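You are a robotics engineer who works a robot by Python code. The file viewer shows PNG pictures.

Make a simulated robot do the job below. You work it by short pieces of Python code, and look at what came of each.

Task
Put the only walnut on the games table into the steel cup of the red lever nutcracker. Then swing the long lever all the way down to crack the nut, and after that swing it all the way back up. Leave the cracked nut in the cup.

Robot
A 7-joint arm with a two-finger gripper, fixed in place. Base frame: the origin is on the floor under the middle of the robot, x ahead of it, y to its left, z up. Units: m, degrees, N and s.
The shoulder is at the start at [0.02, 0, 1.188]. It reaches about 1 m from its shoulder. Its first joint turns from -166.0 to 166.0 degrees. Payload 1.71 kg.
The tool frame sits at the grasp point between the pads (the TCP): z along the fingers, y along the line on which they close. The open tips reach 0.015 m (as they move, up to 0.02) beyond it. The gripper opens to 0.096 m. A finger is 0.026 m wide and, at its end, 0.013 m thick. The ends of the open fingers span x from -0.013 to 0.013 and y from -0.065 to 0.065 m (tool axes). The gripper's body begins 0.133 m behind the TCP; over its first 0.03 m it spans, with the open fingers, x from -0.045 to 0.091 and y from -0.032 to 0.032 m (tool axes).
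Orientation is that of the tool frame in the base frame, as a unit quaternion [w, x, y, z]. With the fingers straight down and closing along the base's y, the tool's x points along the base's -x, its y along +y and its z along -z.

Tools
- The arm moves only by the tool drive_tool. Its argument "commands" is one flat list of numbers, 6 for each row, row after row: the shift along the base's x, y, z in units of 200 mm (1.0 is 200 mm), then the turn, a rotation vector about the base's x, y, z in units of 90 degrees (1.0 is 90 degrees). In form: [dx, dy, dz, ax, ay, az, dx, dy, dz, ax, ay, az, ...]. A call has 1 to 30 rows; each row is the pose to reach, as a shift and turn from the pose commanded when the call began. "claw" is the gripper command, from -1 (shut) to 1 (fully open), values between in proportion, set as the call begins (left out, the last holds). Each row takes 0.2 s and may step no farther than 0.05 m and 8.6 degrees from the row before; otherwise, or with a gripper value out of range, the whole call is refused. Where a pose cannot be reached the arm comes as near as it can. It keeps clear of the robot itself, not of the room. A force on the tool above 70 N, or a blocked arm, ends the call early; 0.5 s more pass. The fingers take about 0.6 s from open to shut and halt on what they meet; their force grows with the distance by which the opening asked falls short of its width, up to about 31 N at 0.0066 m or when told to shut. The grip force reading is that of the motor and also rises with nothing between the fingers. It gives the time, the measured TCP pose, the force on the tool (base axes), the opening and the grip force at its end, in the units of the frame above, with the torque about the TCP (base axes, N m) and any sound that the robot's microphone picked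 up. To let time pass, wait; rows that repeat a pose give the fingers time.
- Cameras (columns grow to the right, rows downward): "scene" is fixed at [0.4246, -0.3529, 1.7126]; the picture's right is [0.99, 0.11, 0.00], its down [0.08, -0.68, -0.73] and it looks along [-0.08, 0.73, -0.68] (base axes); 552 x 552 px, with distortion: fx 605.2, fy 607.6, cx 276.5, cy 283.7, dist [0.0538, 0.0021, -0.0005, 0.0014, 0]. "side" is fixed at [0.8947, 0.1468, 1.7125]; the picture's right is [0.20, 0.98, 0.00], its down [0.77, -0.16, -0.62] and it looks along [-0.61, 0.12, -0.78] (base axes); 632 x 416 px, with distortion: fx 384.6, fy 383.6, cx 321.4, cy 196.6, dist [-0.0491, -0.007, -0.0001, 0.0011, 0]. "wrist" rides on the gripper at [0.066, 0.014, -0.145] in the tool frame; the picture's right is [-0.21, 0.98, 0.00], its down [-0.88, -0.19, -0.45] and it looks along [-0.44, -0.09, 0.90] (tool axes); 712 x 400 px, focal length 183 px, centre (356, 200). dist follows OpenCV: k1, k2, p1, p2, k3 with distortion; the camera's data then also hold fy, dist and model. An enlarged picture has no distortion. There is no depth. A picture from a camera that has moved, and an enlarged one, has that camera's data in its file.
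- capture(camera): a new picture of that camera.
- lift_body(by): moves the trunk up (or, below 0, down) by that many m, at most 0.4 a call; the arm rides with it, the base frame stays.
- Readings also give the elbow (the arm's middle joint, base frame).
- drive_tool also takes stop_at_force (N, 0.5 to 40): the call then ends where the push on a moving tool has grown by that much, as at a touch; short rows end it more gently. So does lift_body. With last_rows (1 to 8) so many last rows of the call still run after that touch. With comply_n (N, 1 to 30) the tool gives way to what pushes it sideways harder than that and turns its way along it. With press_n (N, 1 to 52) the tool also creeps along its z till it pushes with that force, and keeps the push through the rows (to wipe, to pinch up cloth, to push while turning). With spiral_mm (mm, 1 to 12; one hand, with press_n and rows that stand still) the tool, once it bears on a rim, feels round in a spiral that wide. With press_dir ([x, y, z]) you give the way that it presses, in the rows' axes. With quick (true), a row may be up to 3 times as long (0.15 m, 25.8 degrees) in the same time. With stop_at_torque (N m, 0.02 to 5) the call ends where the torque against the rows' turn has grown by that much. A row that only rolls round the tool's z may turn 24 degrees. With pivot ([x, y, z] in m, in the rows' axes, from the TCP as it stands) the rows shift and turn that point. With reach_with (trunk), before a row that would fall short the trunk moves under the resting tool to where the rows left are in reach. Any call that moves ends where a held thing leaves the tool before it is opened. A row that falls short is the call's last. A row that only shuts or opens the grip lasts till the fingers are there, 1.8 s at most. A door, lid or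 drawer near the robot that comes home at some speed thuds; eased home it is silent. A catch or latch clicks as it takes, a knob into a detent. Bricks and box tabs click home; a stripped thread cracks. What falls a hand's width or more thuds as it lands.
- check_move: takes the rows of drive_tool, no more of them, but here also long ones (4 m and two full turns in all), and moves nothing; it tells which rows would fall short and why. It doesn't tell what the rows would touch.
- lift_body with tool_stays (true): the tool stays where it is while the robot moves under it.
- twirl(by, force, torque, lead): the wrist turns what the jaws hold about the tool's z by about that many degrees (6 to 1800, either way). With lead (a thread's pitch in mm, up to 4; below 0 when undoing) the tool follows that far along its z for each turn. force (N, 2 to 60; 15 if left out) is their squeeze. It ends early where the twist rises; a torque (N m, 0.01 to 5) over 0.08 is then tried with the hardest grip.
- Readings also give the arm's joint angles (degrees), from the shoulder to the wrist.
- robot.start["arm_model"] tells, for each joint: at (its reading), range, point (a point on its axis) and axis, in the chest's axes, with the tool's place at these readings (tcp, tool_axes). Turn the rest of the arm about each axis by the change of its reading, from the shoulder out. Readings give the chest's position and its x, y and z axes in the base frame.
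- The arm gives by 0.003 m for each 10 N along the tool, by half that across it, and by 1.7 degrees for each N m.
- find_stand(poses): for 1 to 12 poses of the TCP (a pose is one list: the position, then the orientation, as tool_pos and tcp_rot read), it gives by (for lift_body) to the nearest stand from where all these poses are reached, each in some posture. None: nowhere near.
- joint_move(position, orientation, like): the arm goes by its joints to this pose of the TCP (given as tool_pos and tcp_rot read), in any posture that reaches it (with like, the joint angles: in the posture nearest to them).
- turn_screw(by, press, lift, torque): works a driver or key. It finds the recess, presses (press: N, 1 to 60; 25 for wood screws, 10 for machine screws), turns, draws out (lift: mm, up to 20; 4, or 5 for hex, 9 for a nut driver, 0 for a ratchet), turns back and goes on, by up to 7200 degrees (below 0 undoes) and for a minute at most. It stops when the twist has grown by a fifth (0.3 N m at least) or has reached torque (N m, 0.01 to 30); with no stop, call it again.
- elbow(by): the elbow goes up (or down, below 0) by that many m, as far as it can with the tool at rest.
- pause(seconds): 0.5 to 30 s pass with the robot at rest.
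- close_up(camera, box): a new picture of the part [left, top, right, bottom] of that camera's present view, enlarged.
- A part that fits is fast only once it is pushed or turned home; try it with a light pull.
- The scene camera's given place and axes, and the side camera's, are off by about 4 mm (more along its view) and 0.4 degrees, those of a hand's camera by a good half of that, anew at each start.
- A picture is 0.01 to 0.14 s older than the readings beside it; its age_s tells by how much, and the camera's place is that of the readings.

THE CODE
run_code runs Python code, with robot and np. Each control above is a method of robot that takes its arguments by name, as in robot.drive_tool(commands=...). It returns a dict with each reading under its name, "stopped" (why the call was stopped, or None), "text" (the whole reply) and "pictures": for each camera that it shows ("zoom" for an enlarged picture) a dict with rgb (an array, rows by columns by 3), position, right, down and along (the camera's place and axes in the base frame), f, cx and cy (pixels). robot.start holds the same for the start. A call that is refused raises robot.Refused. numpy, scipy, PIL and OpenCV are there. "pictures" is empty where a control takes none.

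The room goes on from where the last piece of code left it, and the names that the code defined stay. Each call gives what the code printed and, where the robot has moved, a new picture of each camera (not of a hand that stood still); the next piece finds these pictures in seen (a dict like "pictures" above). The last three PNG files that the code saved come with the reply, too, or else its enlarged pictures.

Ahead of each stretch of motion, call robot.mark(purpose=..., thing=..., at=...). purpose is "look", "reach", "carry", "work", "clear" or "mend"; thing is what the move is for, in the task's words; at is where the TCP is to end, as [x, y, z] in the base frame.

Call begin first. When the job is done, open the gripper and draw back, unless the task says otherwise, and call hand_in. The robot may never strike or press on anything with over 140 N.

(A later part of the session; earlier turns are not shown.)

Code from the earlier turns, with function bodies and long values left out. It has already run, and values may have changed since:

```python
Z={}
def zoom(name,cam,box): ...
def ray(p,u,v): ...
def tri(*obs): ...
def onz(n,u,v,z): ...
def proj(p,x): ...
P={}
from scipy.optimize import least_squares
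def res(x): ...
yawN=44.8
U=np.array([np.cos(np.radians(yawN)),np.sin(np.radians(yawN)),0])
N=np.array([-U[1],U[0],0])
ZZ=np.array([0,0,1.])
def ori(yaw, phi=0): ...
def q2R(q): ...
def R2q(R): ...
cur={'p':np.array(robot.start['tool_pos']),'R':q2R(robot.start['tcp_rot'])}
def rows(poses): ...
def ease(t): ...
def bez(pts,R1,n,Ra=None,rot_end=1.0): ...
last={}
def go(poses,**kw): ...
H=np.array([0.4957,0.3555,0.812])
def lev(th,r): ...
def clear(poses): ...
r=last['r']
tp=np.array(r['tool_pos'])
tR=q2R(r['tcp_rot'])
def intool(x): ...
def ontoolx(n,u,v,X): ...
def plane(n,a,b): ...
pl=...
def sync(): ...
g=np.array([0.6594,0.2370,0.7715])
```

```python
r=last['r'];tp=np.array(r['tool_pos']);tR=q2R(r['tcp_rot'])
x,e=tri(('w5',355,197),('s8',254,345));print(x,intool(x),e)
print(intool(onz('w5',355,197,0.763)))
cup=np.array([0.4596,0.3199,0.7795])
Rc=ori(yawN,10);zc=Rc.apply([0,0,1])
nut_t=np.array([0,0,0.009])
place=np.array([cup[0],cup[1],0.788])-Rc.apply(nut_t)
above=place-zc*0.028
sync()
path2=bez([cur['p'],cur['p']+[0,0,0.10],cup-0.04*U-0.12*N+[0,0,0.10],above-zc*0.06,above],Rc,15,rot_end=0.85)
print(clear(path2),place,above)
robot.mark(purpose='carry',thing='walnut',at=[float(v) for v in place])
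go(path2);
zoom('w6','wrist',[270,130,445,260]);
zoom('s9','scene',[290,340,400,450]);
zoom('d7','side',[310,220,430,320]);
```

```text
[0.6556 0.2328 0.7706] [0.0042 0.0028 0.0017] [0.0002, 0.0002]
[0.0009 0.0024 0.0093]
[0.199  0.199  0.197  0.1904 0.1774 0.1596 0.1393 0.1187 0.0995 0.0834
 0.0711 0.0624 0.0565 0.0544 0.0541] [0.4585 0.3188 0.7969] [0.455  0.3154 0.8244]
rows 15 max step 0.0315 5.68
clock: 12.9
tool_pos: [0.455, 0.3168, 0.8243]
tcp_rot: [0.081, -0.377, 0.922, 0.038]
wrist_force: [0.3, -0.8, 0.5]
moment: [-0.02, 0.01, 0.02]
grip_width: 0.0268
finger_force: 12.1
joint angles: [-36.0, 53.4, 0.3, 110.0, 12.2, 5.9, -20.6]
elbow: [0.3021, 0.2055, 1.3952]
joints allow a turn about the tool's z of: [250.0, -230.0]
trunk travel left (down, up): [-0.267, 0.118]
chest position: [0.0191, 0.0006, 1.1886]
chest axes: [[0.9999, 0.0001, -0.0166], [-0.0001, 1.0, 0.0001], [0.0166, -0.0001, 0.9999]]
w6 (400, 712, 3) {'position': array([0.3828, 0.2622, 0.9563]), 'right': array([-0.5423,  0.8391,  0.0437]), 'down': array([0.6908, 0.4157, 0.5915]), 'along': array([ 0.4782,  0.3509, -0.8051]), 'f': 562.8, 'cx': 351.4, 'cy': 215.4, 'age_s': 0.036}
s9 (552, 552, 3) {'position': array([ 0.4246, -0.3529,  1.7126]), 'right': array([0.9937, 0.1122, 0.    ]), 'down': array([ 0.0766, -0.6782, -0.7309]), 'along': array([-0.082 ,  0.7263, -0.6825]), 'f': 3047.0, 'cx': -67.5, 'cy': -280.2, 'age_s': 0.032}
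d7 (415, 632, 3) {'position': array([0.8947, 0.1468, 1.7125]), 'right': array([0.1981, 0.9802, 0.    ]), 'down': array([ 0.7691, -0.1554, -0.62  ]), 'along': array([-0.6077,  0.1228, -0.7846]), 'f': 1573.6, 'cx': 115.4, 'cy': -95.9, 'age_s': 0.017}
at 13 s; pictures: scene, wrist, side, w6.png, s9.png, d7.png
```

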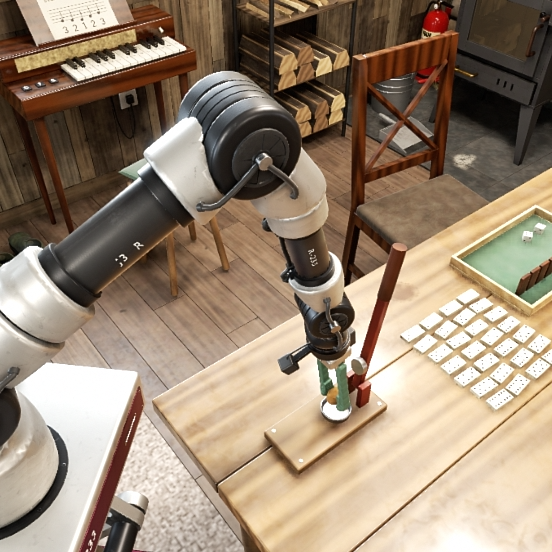

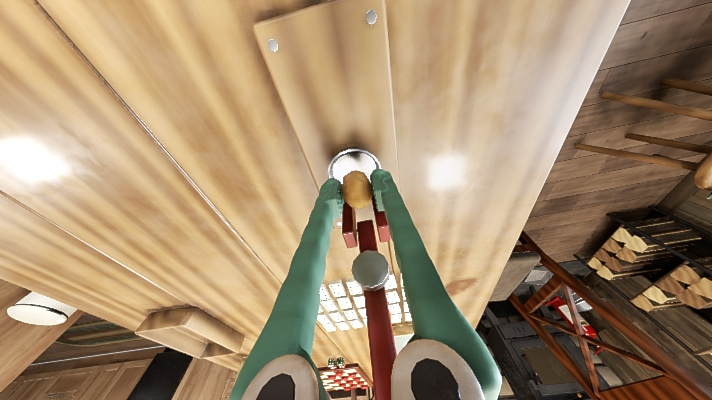

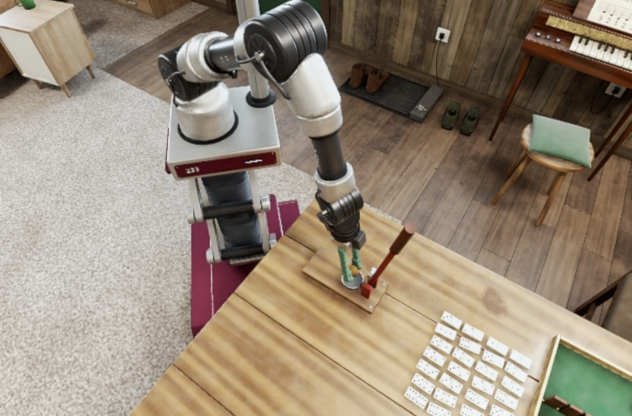

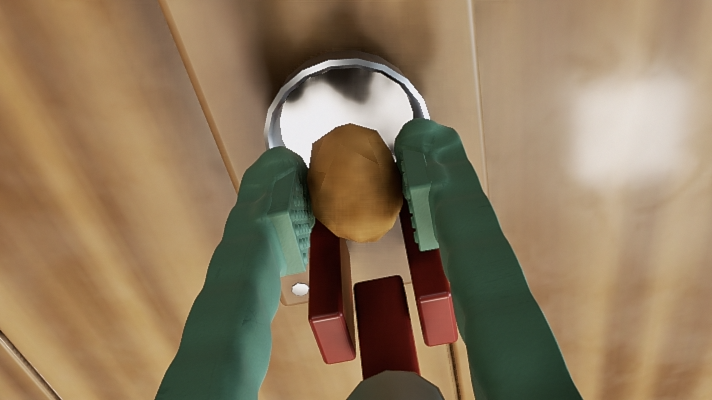

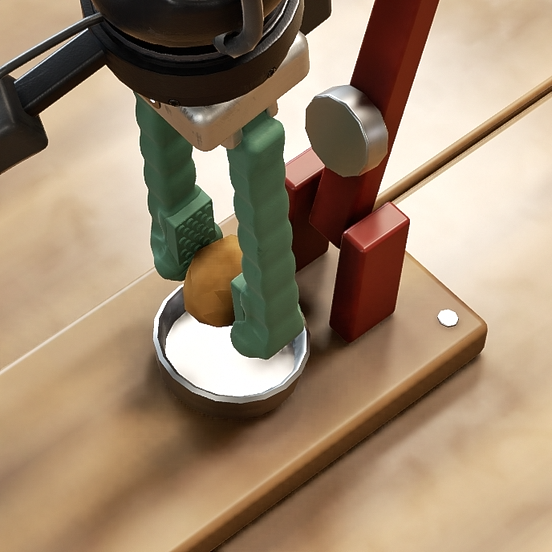

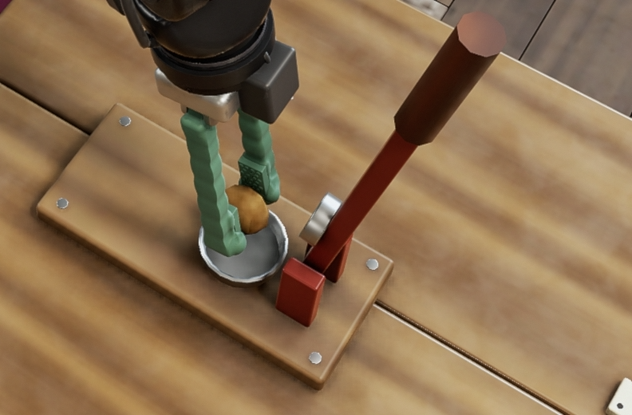

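```python
r=last['r'];tp=np.array(r['tool_pos']);tR=q2R(r['tcp_rot'])
def nc(x,o=None): d=x-(H if o is None else o);return np.array([d@U,d@N,d[2]])
x,e=tri(('w6',355.5,182.5),('s9',228,280),('d7',243,209));print(x,e,intool(x),nc(x,cup))
x,e=tri(('s9',228,280),('d7',243,209));print(x,e,intool(x),nc(x,P['cuprim']))
pts=[(265,137),(269,111),(283,87),(305,70),(331,60),(358,59),(385,65),(408,81),(423,100),(429,118)]
for z in (0.777,0.780,0.783):
    Q=np.array([onz('w6',u,v,z) for u,v in pts])
    s=least_squares(lambda c:np.linalg.norm(Q[:,:2]-c[:2],axis=1)-c[2],[.46,.32,.029]);print(z,s.x,nc(np.r_[s.x[:2],z],cup))
print('screws',nc(tri((seen['wrist'],273,46),('s6',273,452),('d6',168,203))[0]),nc(tri((seen['wrist'],371.5,17),('s6',111,275),('d6',273,64.5))[0]))
print('ram',nc(tri((seen['wrist'],370,269.5),('s2',303,156),('d2',314,131))[0]))
print('lever end corner',tri(('w6',354,283),('s9',340,249)),nc(tri(('w6',354,283),('s9',340,249))[0]),nc(tri(('w6',402,275),('s9',309,224))[0]))
for k in ['tip','hbase','ram','postNearTop','cuprim']: print(k,nc(P[k]))
```

```text
[0.4557 0.318  0.8163] [0.0005, 0.0009, 0.0007] [0.0001 0.0003 0.0082] [-0.0041  0.0014  0.0368]
[0.4562 0.3176 0.8175] [0.0007, 0.0007] [-0.0002 -0.0003  0.007 ] [-0.004   0.0015  0.0385]
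0.777 [0.4611 0.3207 0.0296] [ 0.0016 -0.0005 -0.0025]
0.78 [0.4597 0.3197 0.0291] [-0.     -0.0002  0.0005]
0.783 [0.4584 0.3187 0.0286] [-0.0017 -0.      0.0035]
screws [-0.1682 -0.0387 -0.0429] [-0.1685  0.0379 -0.0435]
ram [-0.0074 -0.0009  0.0539]
lever end corner (array([0.4964, 0.3445, 0.8071]), [0.0001, 0.0001]) [-0.0072 -0.0083 -0.0049] [-0.0061  0.0088 -0.0069]
tip [ 0.0529 -0.0009  0.2972]
hbase [ 0.0353 -0.0012  0.2   ]
ram [-0.0075 -0.0007  0.0521]
postNearTop [-0.0001 -0.0183  0.012 ]
cuprim [-0.0507 -0.0005 -0.0331]
at 13 s; pictures: none, as the robot has not moved
```

```python
sync()
tgt=cur['p']+0.004*U-0.0015*N;tgt[2]=0.798
go(bez([cur['p'],tgt],cur['R'],5),stop_at_force=3);
zoom('w7','wrist',[270,130,445,260]);
zoom('s10','scene',[290,350,385,445]);
zoom('d8','side',[310,240,415,310]);
```

```text
rows 5 max step 0.0082 0
clock: 14.8
tool_pos: [0.4582, 0.3182, 0.8012]
tcp_rot: [0.081, -0.379, 0.921, 0.038]
wrist_force: [-0.4, 0.5, 0.2]
moment: [0.02, 0.03, 0.02]
grip_width: 0.0268
finger_force: 11.8
joint angles: [-35.5, 56.6, 0.7, 108.3, 12.0, 4.4, -20.7]
elbow: [0.3128, 0.2084, 1.3736]
joints allow a turn about the tool's z of: [250.0, -230.0]
trunk travel left (down, up): [-0.268, 0.117]
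chest position: [0.0191, 0.0008, 1.1886]
chest axes: [[0.9999, 0.0001, -0.0166], [-0.0001, 1.0, -0.0001], [0.0166, 0.0001, 0.9999]]
stopped in row 5: the force on the tool changed by as much as was asked; the commanded pose now lies on the row's line, as far along as the tool got
w7 (400, 712, 3) {'position': array([0.3856, 0.2633, 0.9313]), 'right': array([-0.543 ,  0.8386,  0.0446]), 'down': array([0.6915, 0.4164, 0.5904]), 'along': array([ 0.4765,  0.3514, -0.8059]), 'f': 562.8, 'cx': 351.4, 'cy': 215.4, 'age_s': 0.039}
s10 (552, 552, 3) {'position': array([ 0.4246, -0.3529,  1.7126]), 'right': array([0.9937, 0.1122, 0.    ]), 'down': array([ 0.0766, -0.6782, -0.7309]), 'along': array([-0.082 ,  0.7263, -0.6825]), 'f': 3524.4, 'cx': -78.1, 'cy': -382.2, 'age_s': 0.035}
d8 (415, 632, 3) {'position': array([0.8947, 0.1468, 1.7125]), 'right': array([0.1981, 0.9802, 0.    ]), 'down': array([ 0.7691, -0.1554, -0.62  ]), 'along': array([-0.6077,  0.1228, -0.7846]), 'f': 2247.5, 'cx': 74.4, 'cy': -254.6, 'age_s': 0.02}
at 15 s; pictures: scene, wrist, side, w7.png, s10.png, d8.png
```

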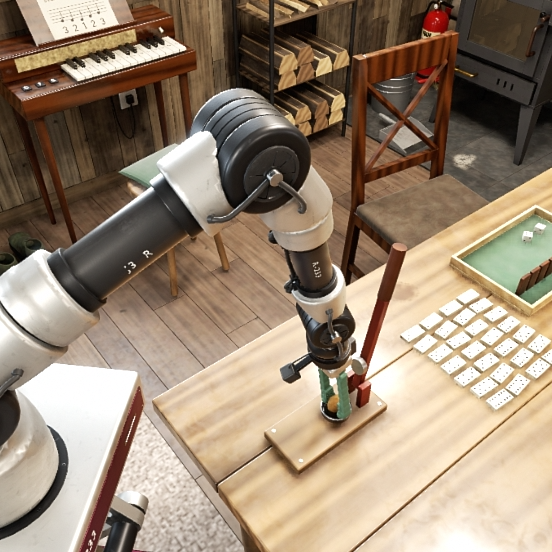

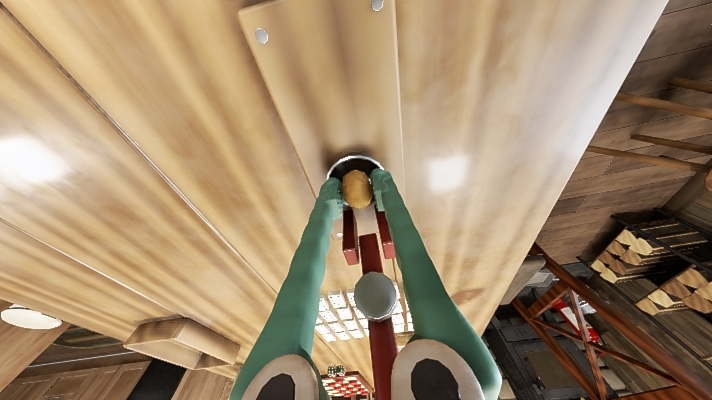

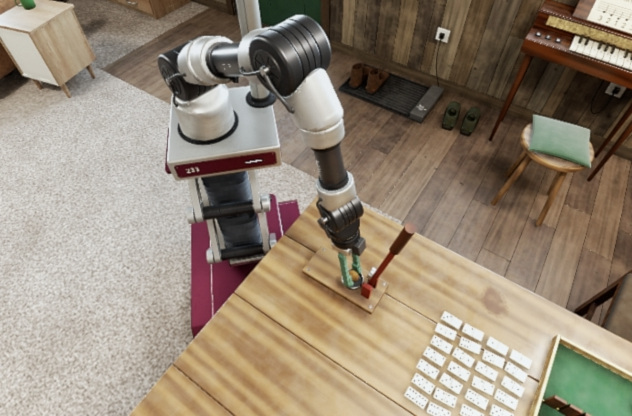

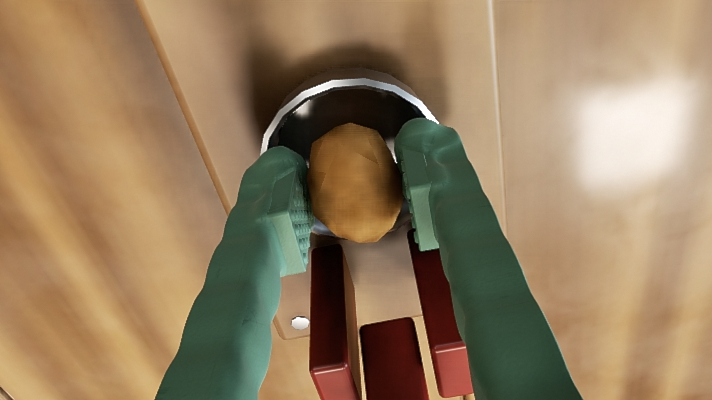

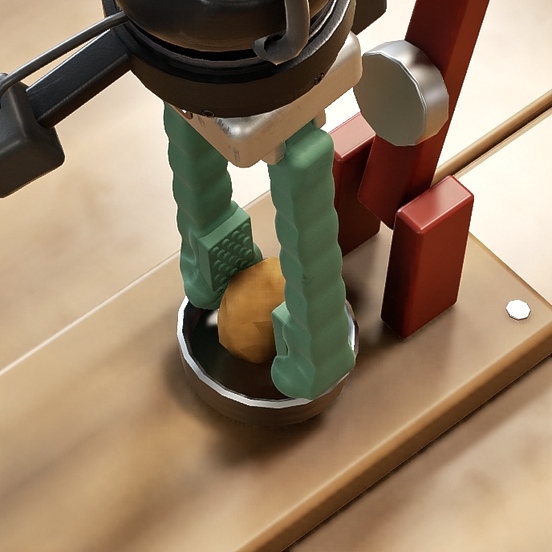

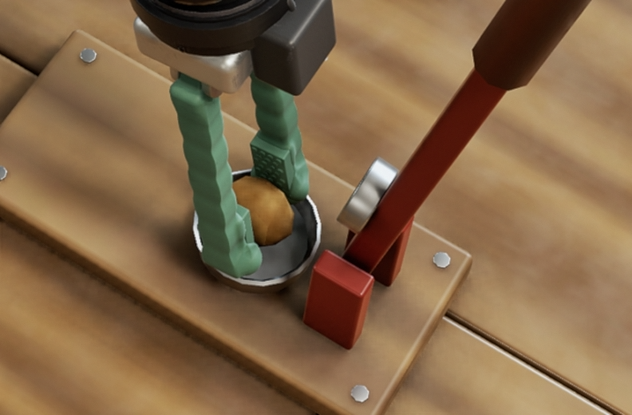

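```python
robot.mark(purpose='clear',thing='walnut',at=[float(v) for v in cur['p']])
go([(cur['p'],cur['R'])]*2,claw=0.2);
zoom('w8','wrist',[270,130,445,260]);
zoom('d9','side',[310,240,415,310]);
```

```text
rows 2 max step 0 0
clock: 15.6
tool_pos: [0.4583, 0.3186, 0.8016]
tcp_rot: [0.08, -0.379, 0.921, 0.038]
wrist_force: [0.6, -0.4, 0.0]
mean force: [-0.78, 0.09, 0.19]
moment: [0.0, 0.0, 0.01]
grip_width: 0.0576
finger_force: 0.0
joint angles: [-35.5, 56.6, 0.7, 108.2, 12.0, 4.6, -20.7]
elbow: [0.3128, 0.2084, 1.3736]
joints allow a turn about the tool's z of: [250.0, -230.0]
trunk travel left (down, up): [-0.268, 0.117]
chest position: [0.0192, 0.0007, 1.1886]
chest axes: [[0.9999, 0.0001, -0.0166], [-0.0001, 1.0, -0.0001], [0.0166, 0.0001, 0.9999]]
w8 (400, 712, 3) {'position': array([0.3858, 0.2637, 0.9318]), 'right': array([-0.543 ,  0.8385,  0.0452]), 'down': array([0.6921, 0.4164, 0.5898]), 'along': array([ 0.4757,  0.3516, -0.8063]), 'f': 562.8, 'cx': 351.4, 'cy': 215.4, 'age_s': 0.042}
d9 (415, 632, 3) {'position': array([0.8947, 0.1468, 1.7125]), 'right': array([0.1981, 0.9802, 0.    ]), 'down': array([ 0.7691, -0.1554, -0.62  ]), 'along': array([-0.6077,  0.1228, -0.7846]), 'f': 2247.5, 'cx': 74.4, 'cy': -254.6, 'age_s': 0.023}
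at 16 s; pictures: scene, wrist, side, w8.png, d9.png
```

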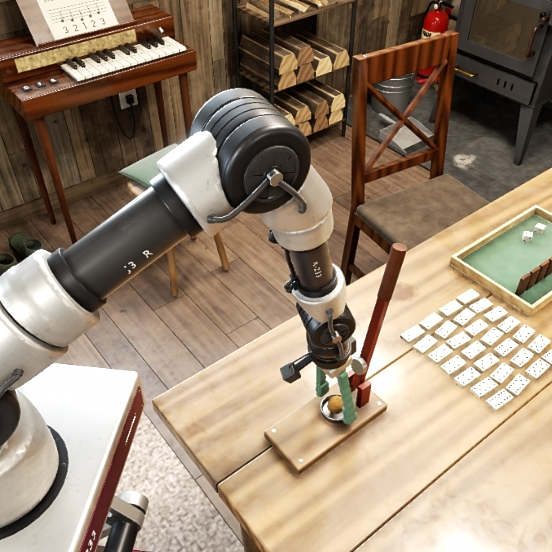

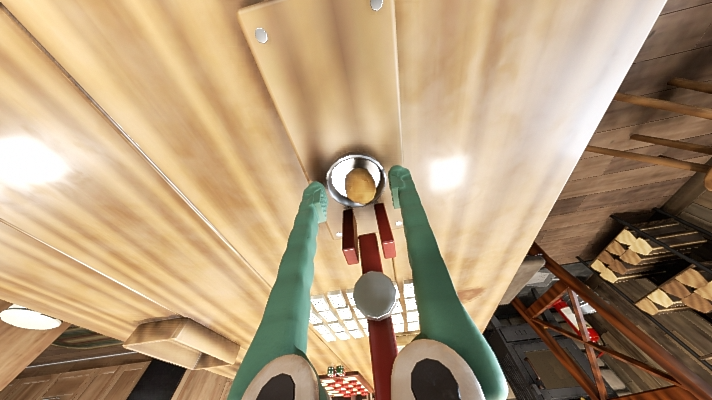

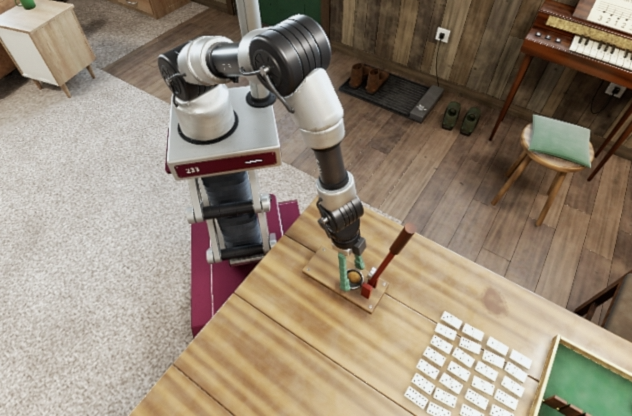

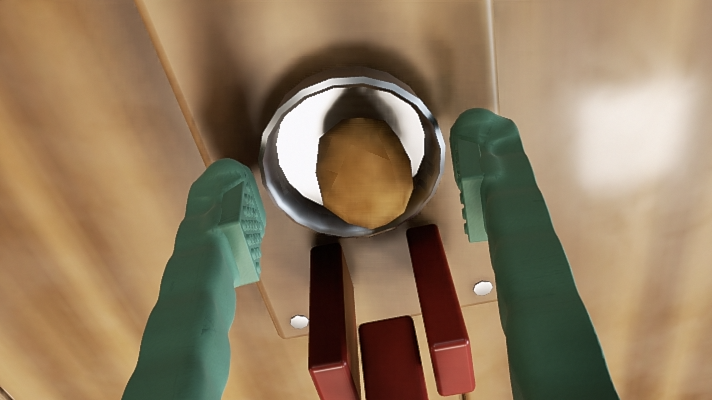

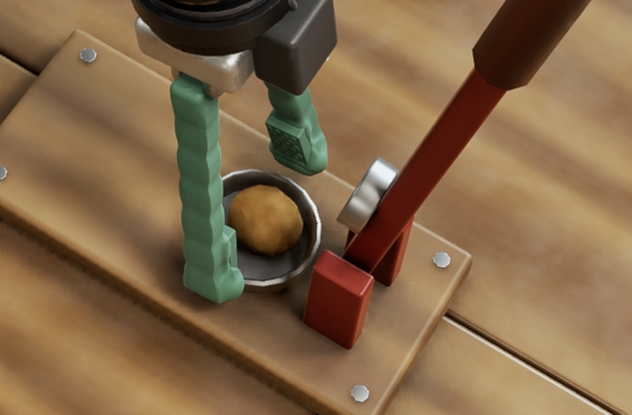

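```python
x,e=tri(('w8',364.5,172),('d9',266,220));print('nut in cup',nc(x,cup),e)
H=H-0.0006*N
RG=0.272;TH0=100.1
gp=lev(TH0,RG);Rl=ori(yawN,0)
sync()
path3=bez([cur['p'],cur['p']+[0,0,0.15],gp-0.085*U+[0,0,0.0],gp],Rl,13)
Lp=np.array([lev(100,r) for r in np.linspace(0,.303,60)])
for p,R in path3:
    A=np.array([p+R.apply([xx,0,z]) for z in np.linspace(-0.125,-0.3,20) for xx in (-0.05,-0.025,0)])
    print(nc(p),round(np.min(np.linalg.norm(A[:,None]-Lp[None],axis=2))-0.012,3))
mins=min(np.min(np.linalg.norm(np.array([p+R.apply([xx,0,z]) for z in np.linspace(-0.125,-0.3,20) for xx in (-0.05,-0.025,0)])[:,None]-Lp[None],axis=2)) for p,R in path3)-0.012
if mins>0.03:
    robot.mark(purpose='reach',thing='long lever of the nutcracker',at=[float(v) for v in gp])
    go(path3)
    zoom('w9','wrist',[270,130,445,280]);
    zoom('s11','scene',[345,195,455,305]);
    zoom('d10','side',[350,195,470,285]);
```

```text
nut in cup [0.0019 0.0034 0.0012] [0.0002, 0.0002]
[-0.0525  0.0008 -0.0057] 0.035
[-0.0525  0.0008  0.0081] 0.036
[-0.0521  0.0008  0.0302] 0.038
[-0.0512  0.0007  0.0593] 0.04
[-0.049   0.0007  0.0937] 0.041
[-0.045   0.0006  0.1313] 0.041
[-0.0382  0.0004  0.1696] 0.038
[-0.0273  0.0003  0.2058] 0.039
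[-0.0113  0.0002  0.2362] 0.055
[0.0093 0.0001 0.2566] 0.072
[0.0294 0.     0.2656] 0.08
[0.043  0.     0.2677] 0.083
[ 0.0477 -0.      0.2678] 0.083
rows 13 max step 0.0389 1.24
clock: 18.6
tool_pos: [0.5297, 0.3878, 1.0796]
tcp_rot: [-0.001, -0.382, 0.924, -0.002]
wrist_force: [-0.4, 0.7, -0.2]
moment: [-0.01, -0.02, 0.0]
grip_width: 0.0576
finger_force: 0.1
joint angles: [-42.9, 43.2, -7.8, 72.6, 5.1, 64.0, -9.9]
elbow: [0.245, 0.2005, 1.4565]
joints allow a turn about the tool's z of: [210.0, -190.0]
trunk travel left (down, up): [-0.268, 0.117]
chest position: [0.0193, 0.0007, 1.1886]
chest axes: [[0.9999, 0.0001, -0.0167], [-0.0001, 1.0, 0.0], [0.0167, 0.0, 0.9999]]
w9 (400, 712, 3) {'position': array([0.4738, 0.3532, 1.2256]), 'right': array([-0.5446,  0.8387, -0.0017]), 'down': array([0.752 , 0.4893, 0.4416]), 'along': array([ 0.3712,  0.2392, -0.8972]), 'f': 487.7, 'cx': 352.0, 'cy': 186.7, 'age_s': 0.022}
s11 (552, 552, 3) {'position': array([ 0.4246, -0.3529,  1.7126]), 'right': array([0.9937, 0.1122, 0.    ]), 'down': array([ 0.0766, -0.6782, -0.7309]), 'along': array([-0.082 ,  0.7263, -0.6825]), 'f': 3056.1, 'cx': -344.5, 'cy': 445.0, 'age_s': 0.017}
d10 (415, 632, 3) {'position': array([0.8947, 0.1468, 1.7125]), 'right': array([0.1981, 0.9802, 0.    ]), 'down': array([ 0.7691, -0.1554, -0.62  ]), 'along': array([-0.6077,  0.1228, -0.7846]), 'f': 1751.3, 'cx': -90.5, 'cy': 7.4, 'age_s': 0.036}
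at 19 s; pictures: scene, wrist, side, w9.png, s11.png, d10.png
```

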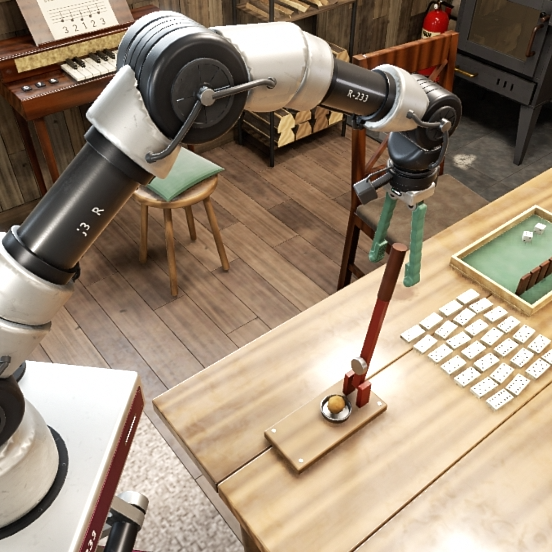

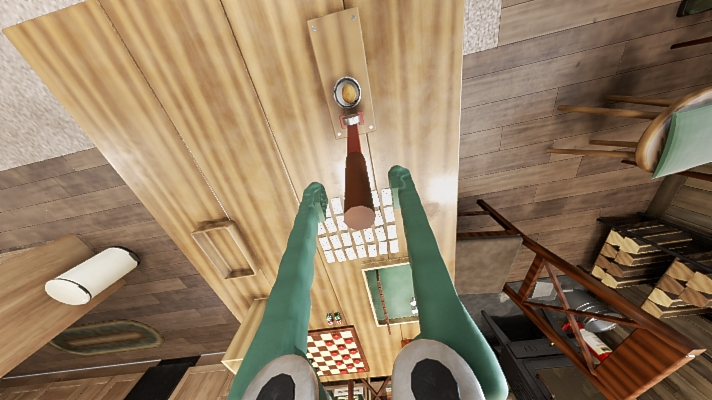

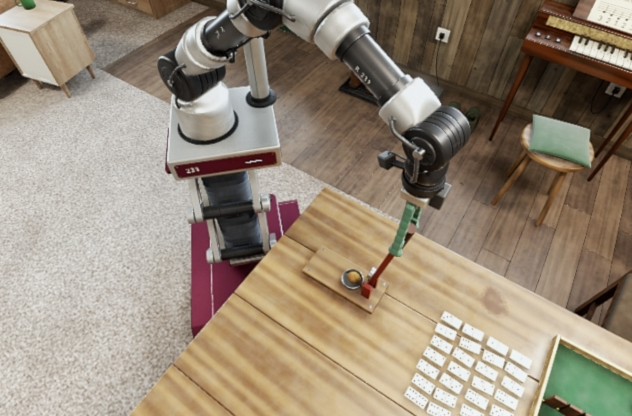

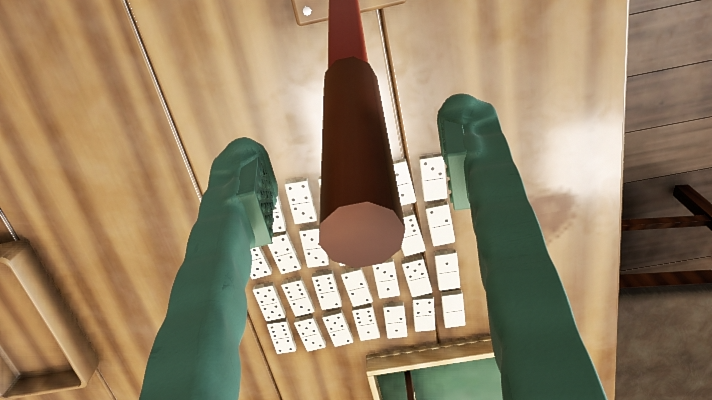

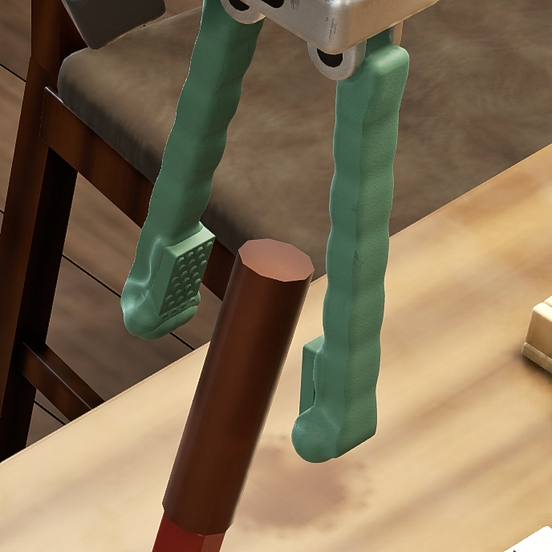

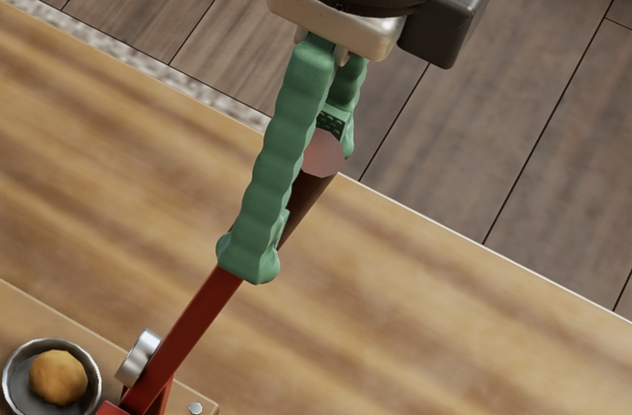

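```python
r=last['r'];tp=np.array(r['tool_pos']);tR=q2R(r['tcp_rot'])
x,e=tri(('w9',361.5,234),('s11',276,260),('d4',392,78));print('tip',nc(x),intool(x),e, 'tcp',nc(tp))
zoom('w10','wrist',[300,60,400,150]);
zoom('s12','scene',[300,345,392,437]);
zoom('d11','side',[310,240,415,310]);
sync()
print(robot.check_move(commands=rows([(lev(t,RG),Rl) for t in np.linspace(96,-9,22)]))['text'])
```

```text
tip [0.0537 0.0009 0.2963] [-0.0067  0.0012 -0.0287] [0.0012, 0.0011, 0.0022] tcp [ 0.0469 -0.0004  0.2676]
w10 (400, 712, 3) {'position': array([0.4738, 0.3532, 1.2256]), 'right': array([-0.5446,  0.8387, -0.0017]), 'down': array([0.752 , 0.4893, 0.4416]), 'along': array([ 0.3712,  0.2392, -0.8972]), 'f': 812.9, 'cx': 382.7, 'cy': 622.2, 'age_s': 0.022}
s12 (552, 552, 3) {'position': array([ 0.4246, -0.3529,  1.7126]), 'right': array([0.9937, 0.1122, 0.    ]), 'down': array([ 0.0766, -0.6782, -0.7309]), 'along': array([-0.082 ,  0.7263, -0.6825]), 'f': 3639.7, 'cx': -140.7, 'cy': -364.7, 'age_s': 0.017}
d11 (415, 632, 3) {'position': array([0.8947, 0.1468, 1.7125]), 'right': array([0.1981, 0.9802, 0.    ]), 'down': array([ 0.7691, -0.1554, -0.62  ]), 'along': array([-0.6077,  0.1228, -0.7846]), 'f': 2247.5, 'cx': 74.4, 'cy': -254.6, 'age_s': 0.036}
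rows 22 max step 0.0237 0.0
every row is in reach
at 19 s; pictures: scene, wrist, side, w10.png, s12.png, d11.png
```

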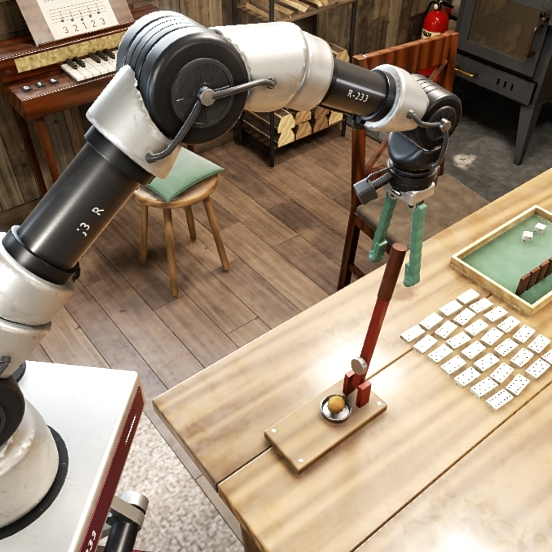

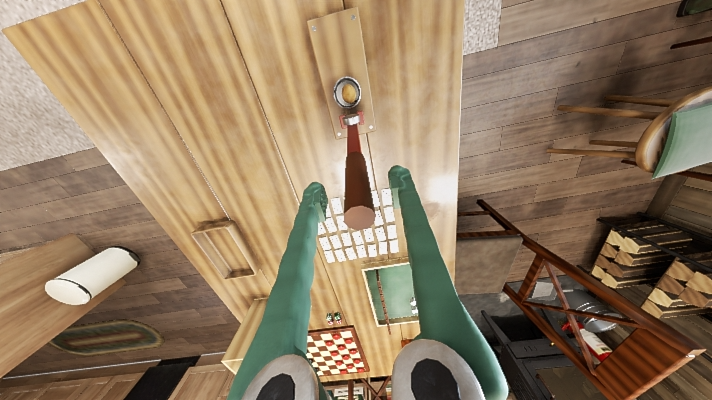

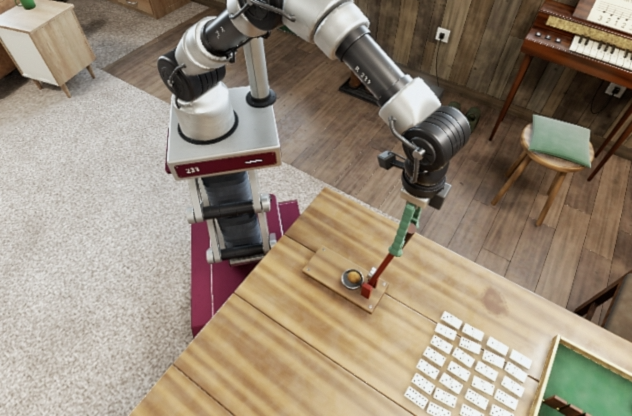

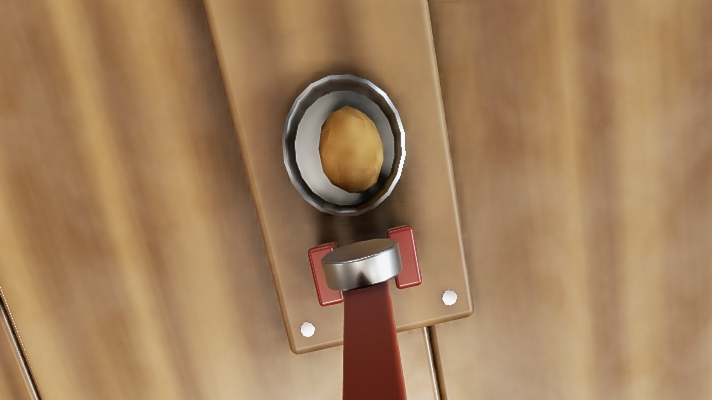

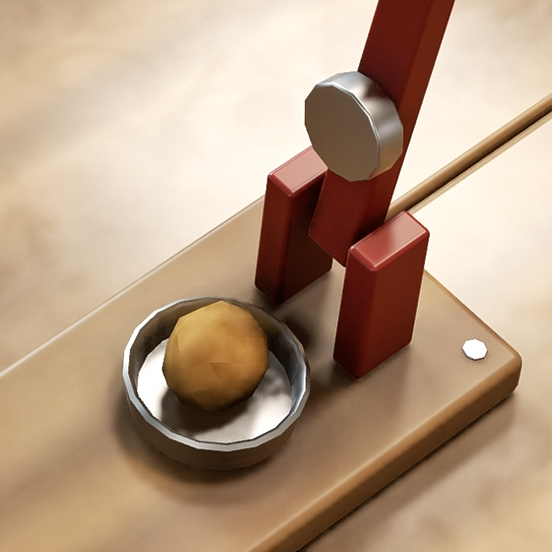

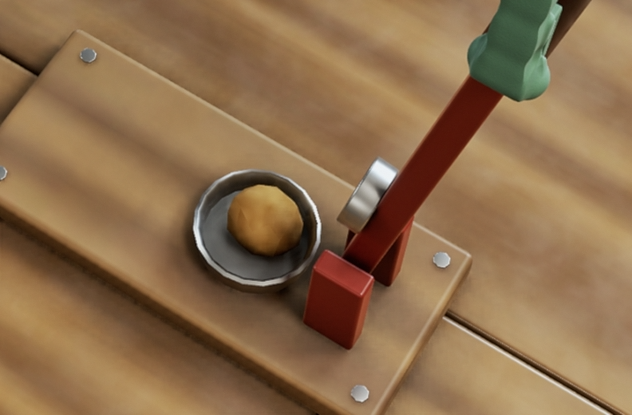

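```python
x,e=tri(('w10',351,149),('s12',216,356),('d11',265,220));print('nut',nc(x),e)
go([(cur['p'],cur['R'])],claw=-1)
robot.mark(purpose='work',thing='long lever of the nutcracker',at=[float(v) for v in lev(-3,RG)])
n=20
arc=[(lev(TH0+(13-TH0)*ease(i/n),RG),Rl) for i in range(1,n+1)]
r=go(arc)
zoom('w11','wrist',[270,110,445,310]);
zoom('s13','scene',[190,350,400,520]);
zoom('d12','side',[260,210,410,320]);
```

```text
nut [-0.0492  0.0041 -0.0288] [0.0018, 0.0012, 0.0015]
rows 1 max step 0 0
clock: 19.3
tool_pos: [0.53, 0.3882, 1.0816]
tcp_rot: [0.002, -0.382, 0.924, -0.001]
wrist_force: [-0.7, 0.2, 0.7]
mean force: [0.0, 0.12, 0.01]
moment: [0.02, 0.06, 0.03]
grip_width: 0.0239
finger_force: 30.5
joint angles: [-42.9, 42.9, -7.8, 73.0, 5.1, 63.6, -9.9]
elbow: [0.2421, 0.2002, 1.4599]
joints allow a turn about the tool's z of: [210.0, -190.0]
trunk travel left (down, up): [-0.268, 0.117]
chest position: [0.0192, 0.0007, 1.1886]
chest axes: [[0.9999, 0.0001, -0.0167], [-0.0001, 1.0, -0.0001], [0.0167, 0.0001, 0.9999]]
rows 20 max step 0.0323 0.0
clock: 23.6
tool_pos: [0.3159, 0.1734, 0.8728]
tcp_rot: [0.008, -0.383, 0.924, 0.0]
wrist_force: [12.6, 16.2, -3.9]
moment: [0.12, -0.23, 0.01]
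grip_width: 0.0239
finger_force: 30.6
joint angles: [-32.5, 39.8, -0.3, 141.1, 9.4, -2.8, -22.2]
elbow: [0.2619, 0.1548, 1.4731]
joints allow a turn about the tool's z of: [350.0, -320.0]
trunk travel left (down, up): [-0.268, 0.117]
chest position: [0.0215, 0.0019, 1.1874]
chest axes: [[0.9998, 0.0, -0.0178], [-0.0001, 1.0, -0.0014], [0.0178, 0.0014, 0.9998]]
w11 (400, 712, 3) {'position': array([0.257 , 0.1374, 1.0143]), 'right': array([-0.5486,  0.836 , -0.0042]), 'down': array([0.741 , 0.4886, 0.4607]), 'along': array([ 0.3872,  0.2495, -0.8876]), 'f': 365.8, 'cx': 353.0, 'cy': 180.0, 'age_s': 0.021}
s13 (552, 552, 3) {'position': array([ 0.4246, -0.3529,  1.7126]), 'right': array([0.9937, 0.1122, 0.    ]), 'down': array([ 0.0766, -0.6782, -0.7309]), 'along': array([-0.082 ,  0.7263, -0.6825]), 'f': 1594.9, 'cx': 227.7, 'cy': -118.6, 'age_s': 0.017}
d12 (415, 632, 3) {'position': array([0.8947, 0.1468, 1.7125]), 'right': array([0.1981, 0.9802, 0.    ]), 'down': array([ 0.7691, -0.1554, -0.62  ]), 'along': array([-0.6077,  0.1228, -0.7846]), 'f': 1434.6, 'cx': 265.0, 'cy': -50.1, 'age_s': 0.036}
at 24 s; pictures: scene, wrist, side, w11.png, s13.png, d12.png
```

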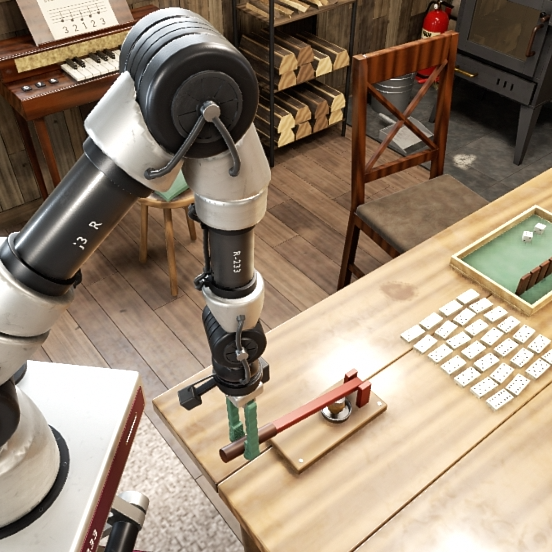

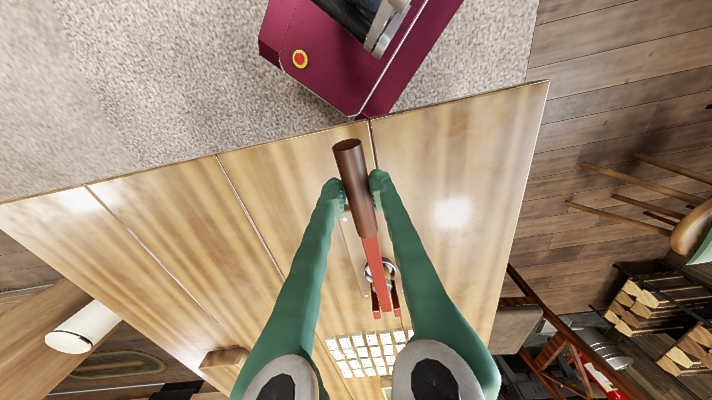

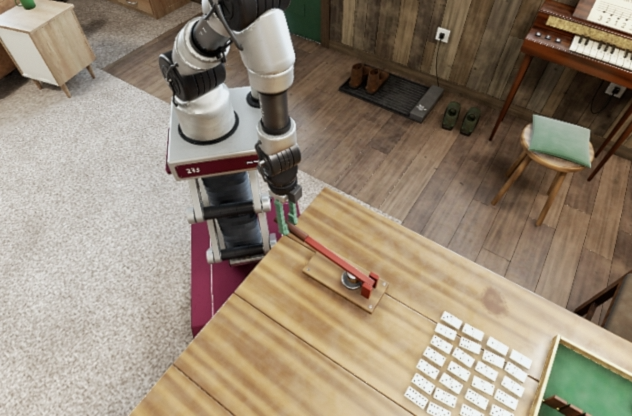

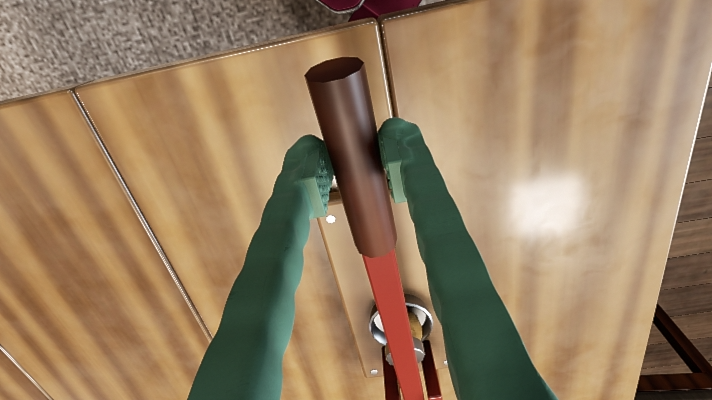

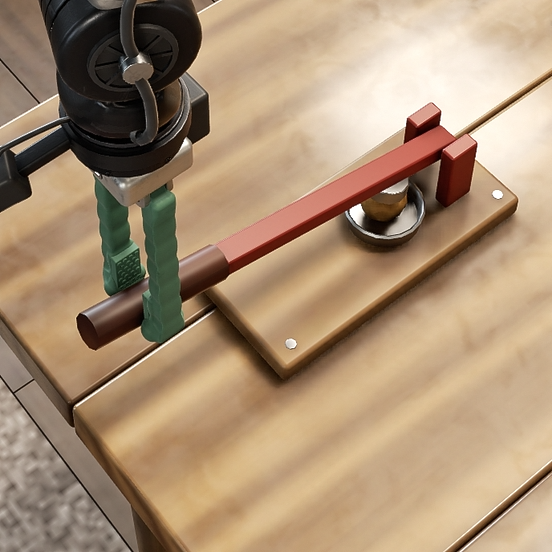

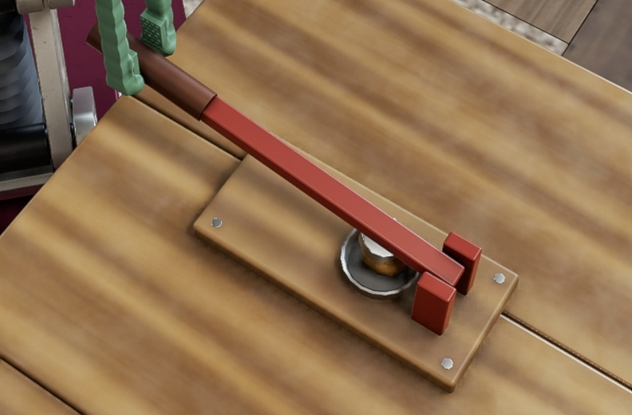

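```python
r=last['r'];tp=np.array(r['tool_pos']);tR=q2R(r['tcp_rot'])
print('tcp',nc(tp),'cmd',nc(cur['p']))
def onplane(n,u,v,off=0):
    o,d=ray(Z[n],u,v);return o+d*((H+off*N-o)@N)/(d@N)
x,e=tri(('w11',334,69),('s13',87,331));q=nc(x);print('tip',q,intool(x),e,np.degrees(np.arctan2(q[2],-q[0])),np.hypot(q[0],q[2]))
q=nc(onplane('s13',87,331));print(q,np.degrees(np.arctan2(q[2],-q[0])),np.hypot(q[0],q[2]))
zoom('s14','scene',[300,355,392,447]);
zoom('s15','scene',[205,390,297,482]);
zoom('w12','wrist',[300,130,420,230]);
```

```text
tcp [-0.2559 -0.0019  0.0608] cmd [-0.265  -0.      0.0612]
tip [-0.2981  0.0008  0.0572] [0.0423 0.0029 0.003 ] [0.0001, 0.0001] 10.861588486722011 0.3035526559702694
[-0.2985 -0.      0.0587] 11.130094774443883 0.3042341190076849
s14 (552, 552, 3) {'position': array([ 0.4246, -0.3529,  1.7126]), 'right': array([0.9937, 0.1122, 0.    ]), 'down': array([ 0.0766, -0.6782, -0.7309]), 'along': array([-0.082 ,  0.7263, -0.6825]), 'f': 3642.9, 'cx': -140.7, 'cy': -425.1, 'age_s': 0.017}
s15 (552, 552, 3) {'position': array([ 0.4246, -0.3529,  1.7126]), 'right': array([0.9937, 0.1122, 0.    ]), 'down': array([ 0.0766, -0.6782, -0.7309]), 'along': array([-0.082 ,  0.7263, -0.6825]), 'f': 3636.5, 'cx': 429.0, 'cy': -631.9, 'age_s': 0.017}
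w12 (400, 712, 3) {'position': array([0.257 , 0.1374, 1.0143]), 'right': array([-0.5486,  0.836 , -0.0042]), 'down': array([0.741 , 0.4886, 0.4607]), 'along': array([ 0.3872,  0.2495, -0.8876]), 'f': 731.6, 'cx': 340.0, 'cy': 280.0, 'age_s': 0.021}
at 24 s; pictures: s14.png, s15.png, w12.png
```

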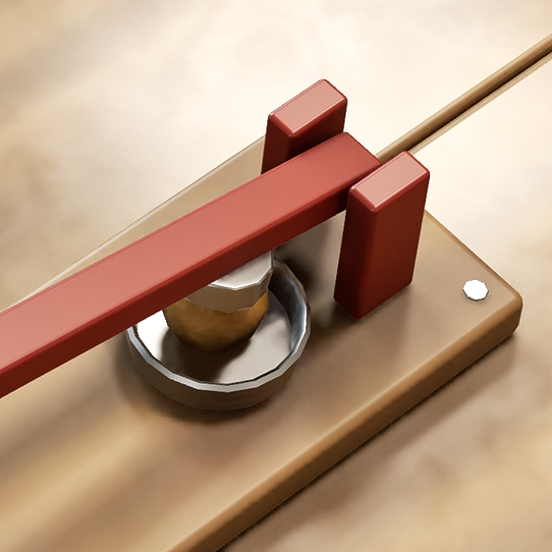

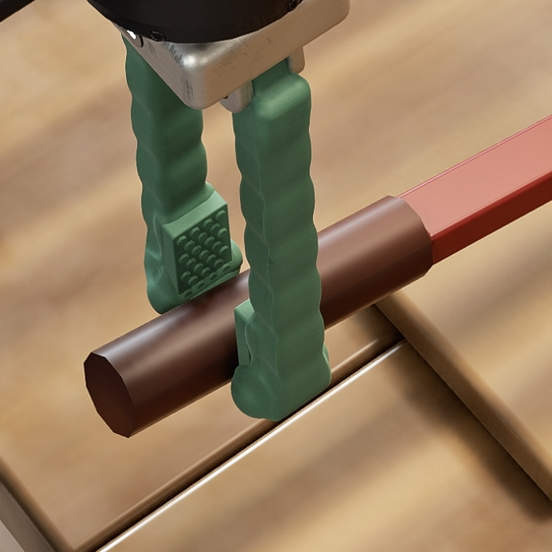

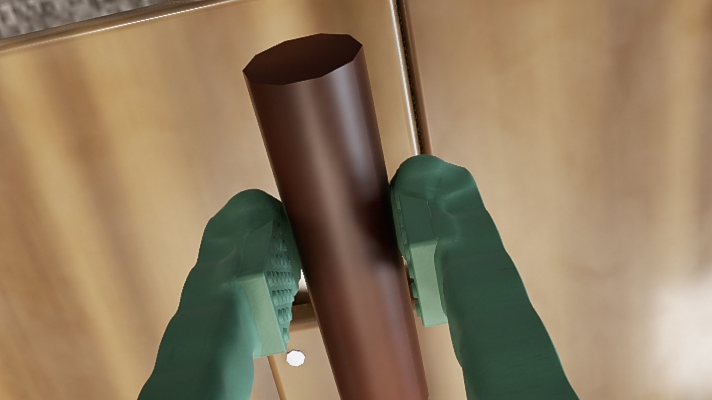

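```python
RG2=0.260
def tcp_at(th): return lev(th,RG2)+0.011*ZZ+0.0005*N
ths=np.linspace(9.5,-10,14)
robot.mark(purpose='work',thing='long lever of the nutcracker',at=[float(v) for v in tcp_at(-2)])
r=go([(tcp_at(t),Rl) for t in ths],stop_at_force=40)
tp=np.array(r['tool_pos']);tR=q2R(r['tcp_rot']);q=nc(tp);print(q,np.degrees(np.arctan2(q[2]-0.011,-q[0])))
zoom('s16','scene',[300,355,392,447]);
zoom('s17','scene',[195,380,330,515]);
zoom('d13','side',[300,235,405,315]);
```

```text
rows 14 max step 0.0113 0
clock: 28.3
tool_pos: [0.3132, 0.172, 0.7941]
tcp_rot: [-0.003, -0.382, 0.924, -0.003]
wrist_force: [0.1, -1.5, -1.3]
moment: [0.22, 0.2, 0.04]
grip_width: 0.0202
finger_force: 30.9
joint angles: [-31.2, 53.6, 1.1, 136.4, 8.7, -10.5, -21.7]
elbow: [0.3139, 0.1821, 1.3949]
joints allow a turn about the tool's z of: [280.0, -250.0]
trunk travel left (down, up): [-0.268, 0.118]
chest position: [0.0202, -0.0001, 1.1889]
chest axes: [[0.9999, -0.0002, -0.017], [0.0002, 1.0, -0.0003], [0.017, 0.0003, 0.9999]]
stopped in row 14: the force on the tool changed by as much as was asked; the commanded pose now lies on the row's line, as far along as the tool got
[-0.2588 -0.001  -0.0179] -6.371850759739166
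s16 (552, 552, 3) {'position': array([ 0.4246, -0.3529,  1.7126]), 'right': array([0.9937, 0.1122, 0.    ]), 'down': array([ 0.0766, -0.6782, -0.7309]), 'along': array([-0.082 ,  0.7263, -0.6825]), 'f': 3642.9, 'cx': -140.7, 'cy': -425.1, 'age_s': 0.026}
s17 (552, 552, 3) {'position': array([ 0.4246, -0.3529,  1.7126]), 'right': array([0.9937, 0.1122, 0.    ]), 'down': array([ 0.0766, -0.6782, -0.7309]), 'along': array([-0.082 ,  0.7263, -0.6825]), 'f': 2478.3, 'cx': 333.3, 'cy': -388.6, 'age_s': 0.026}
d13 (415, 632, 3) {'position': array([0.8947, 0.1468, 1.7125]), 'right': array([0.1981, 0.9802, 0.    ]), 'down': array([ 0.7691, -0.1554, -0.62  ]), 'along': array([-0.6077,  0.1228, -0.7846]), 'f': 1969.7, 'cx': 155.7, 'cy': -197.2, 'age_s': 0.044}
at 28 s; pictures: scene, wrist, side, s16.png, s17.png, d13.png
```

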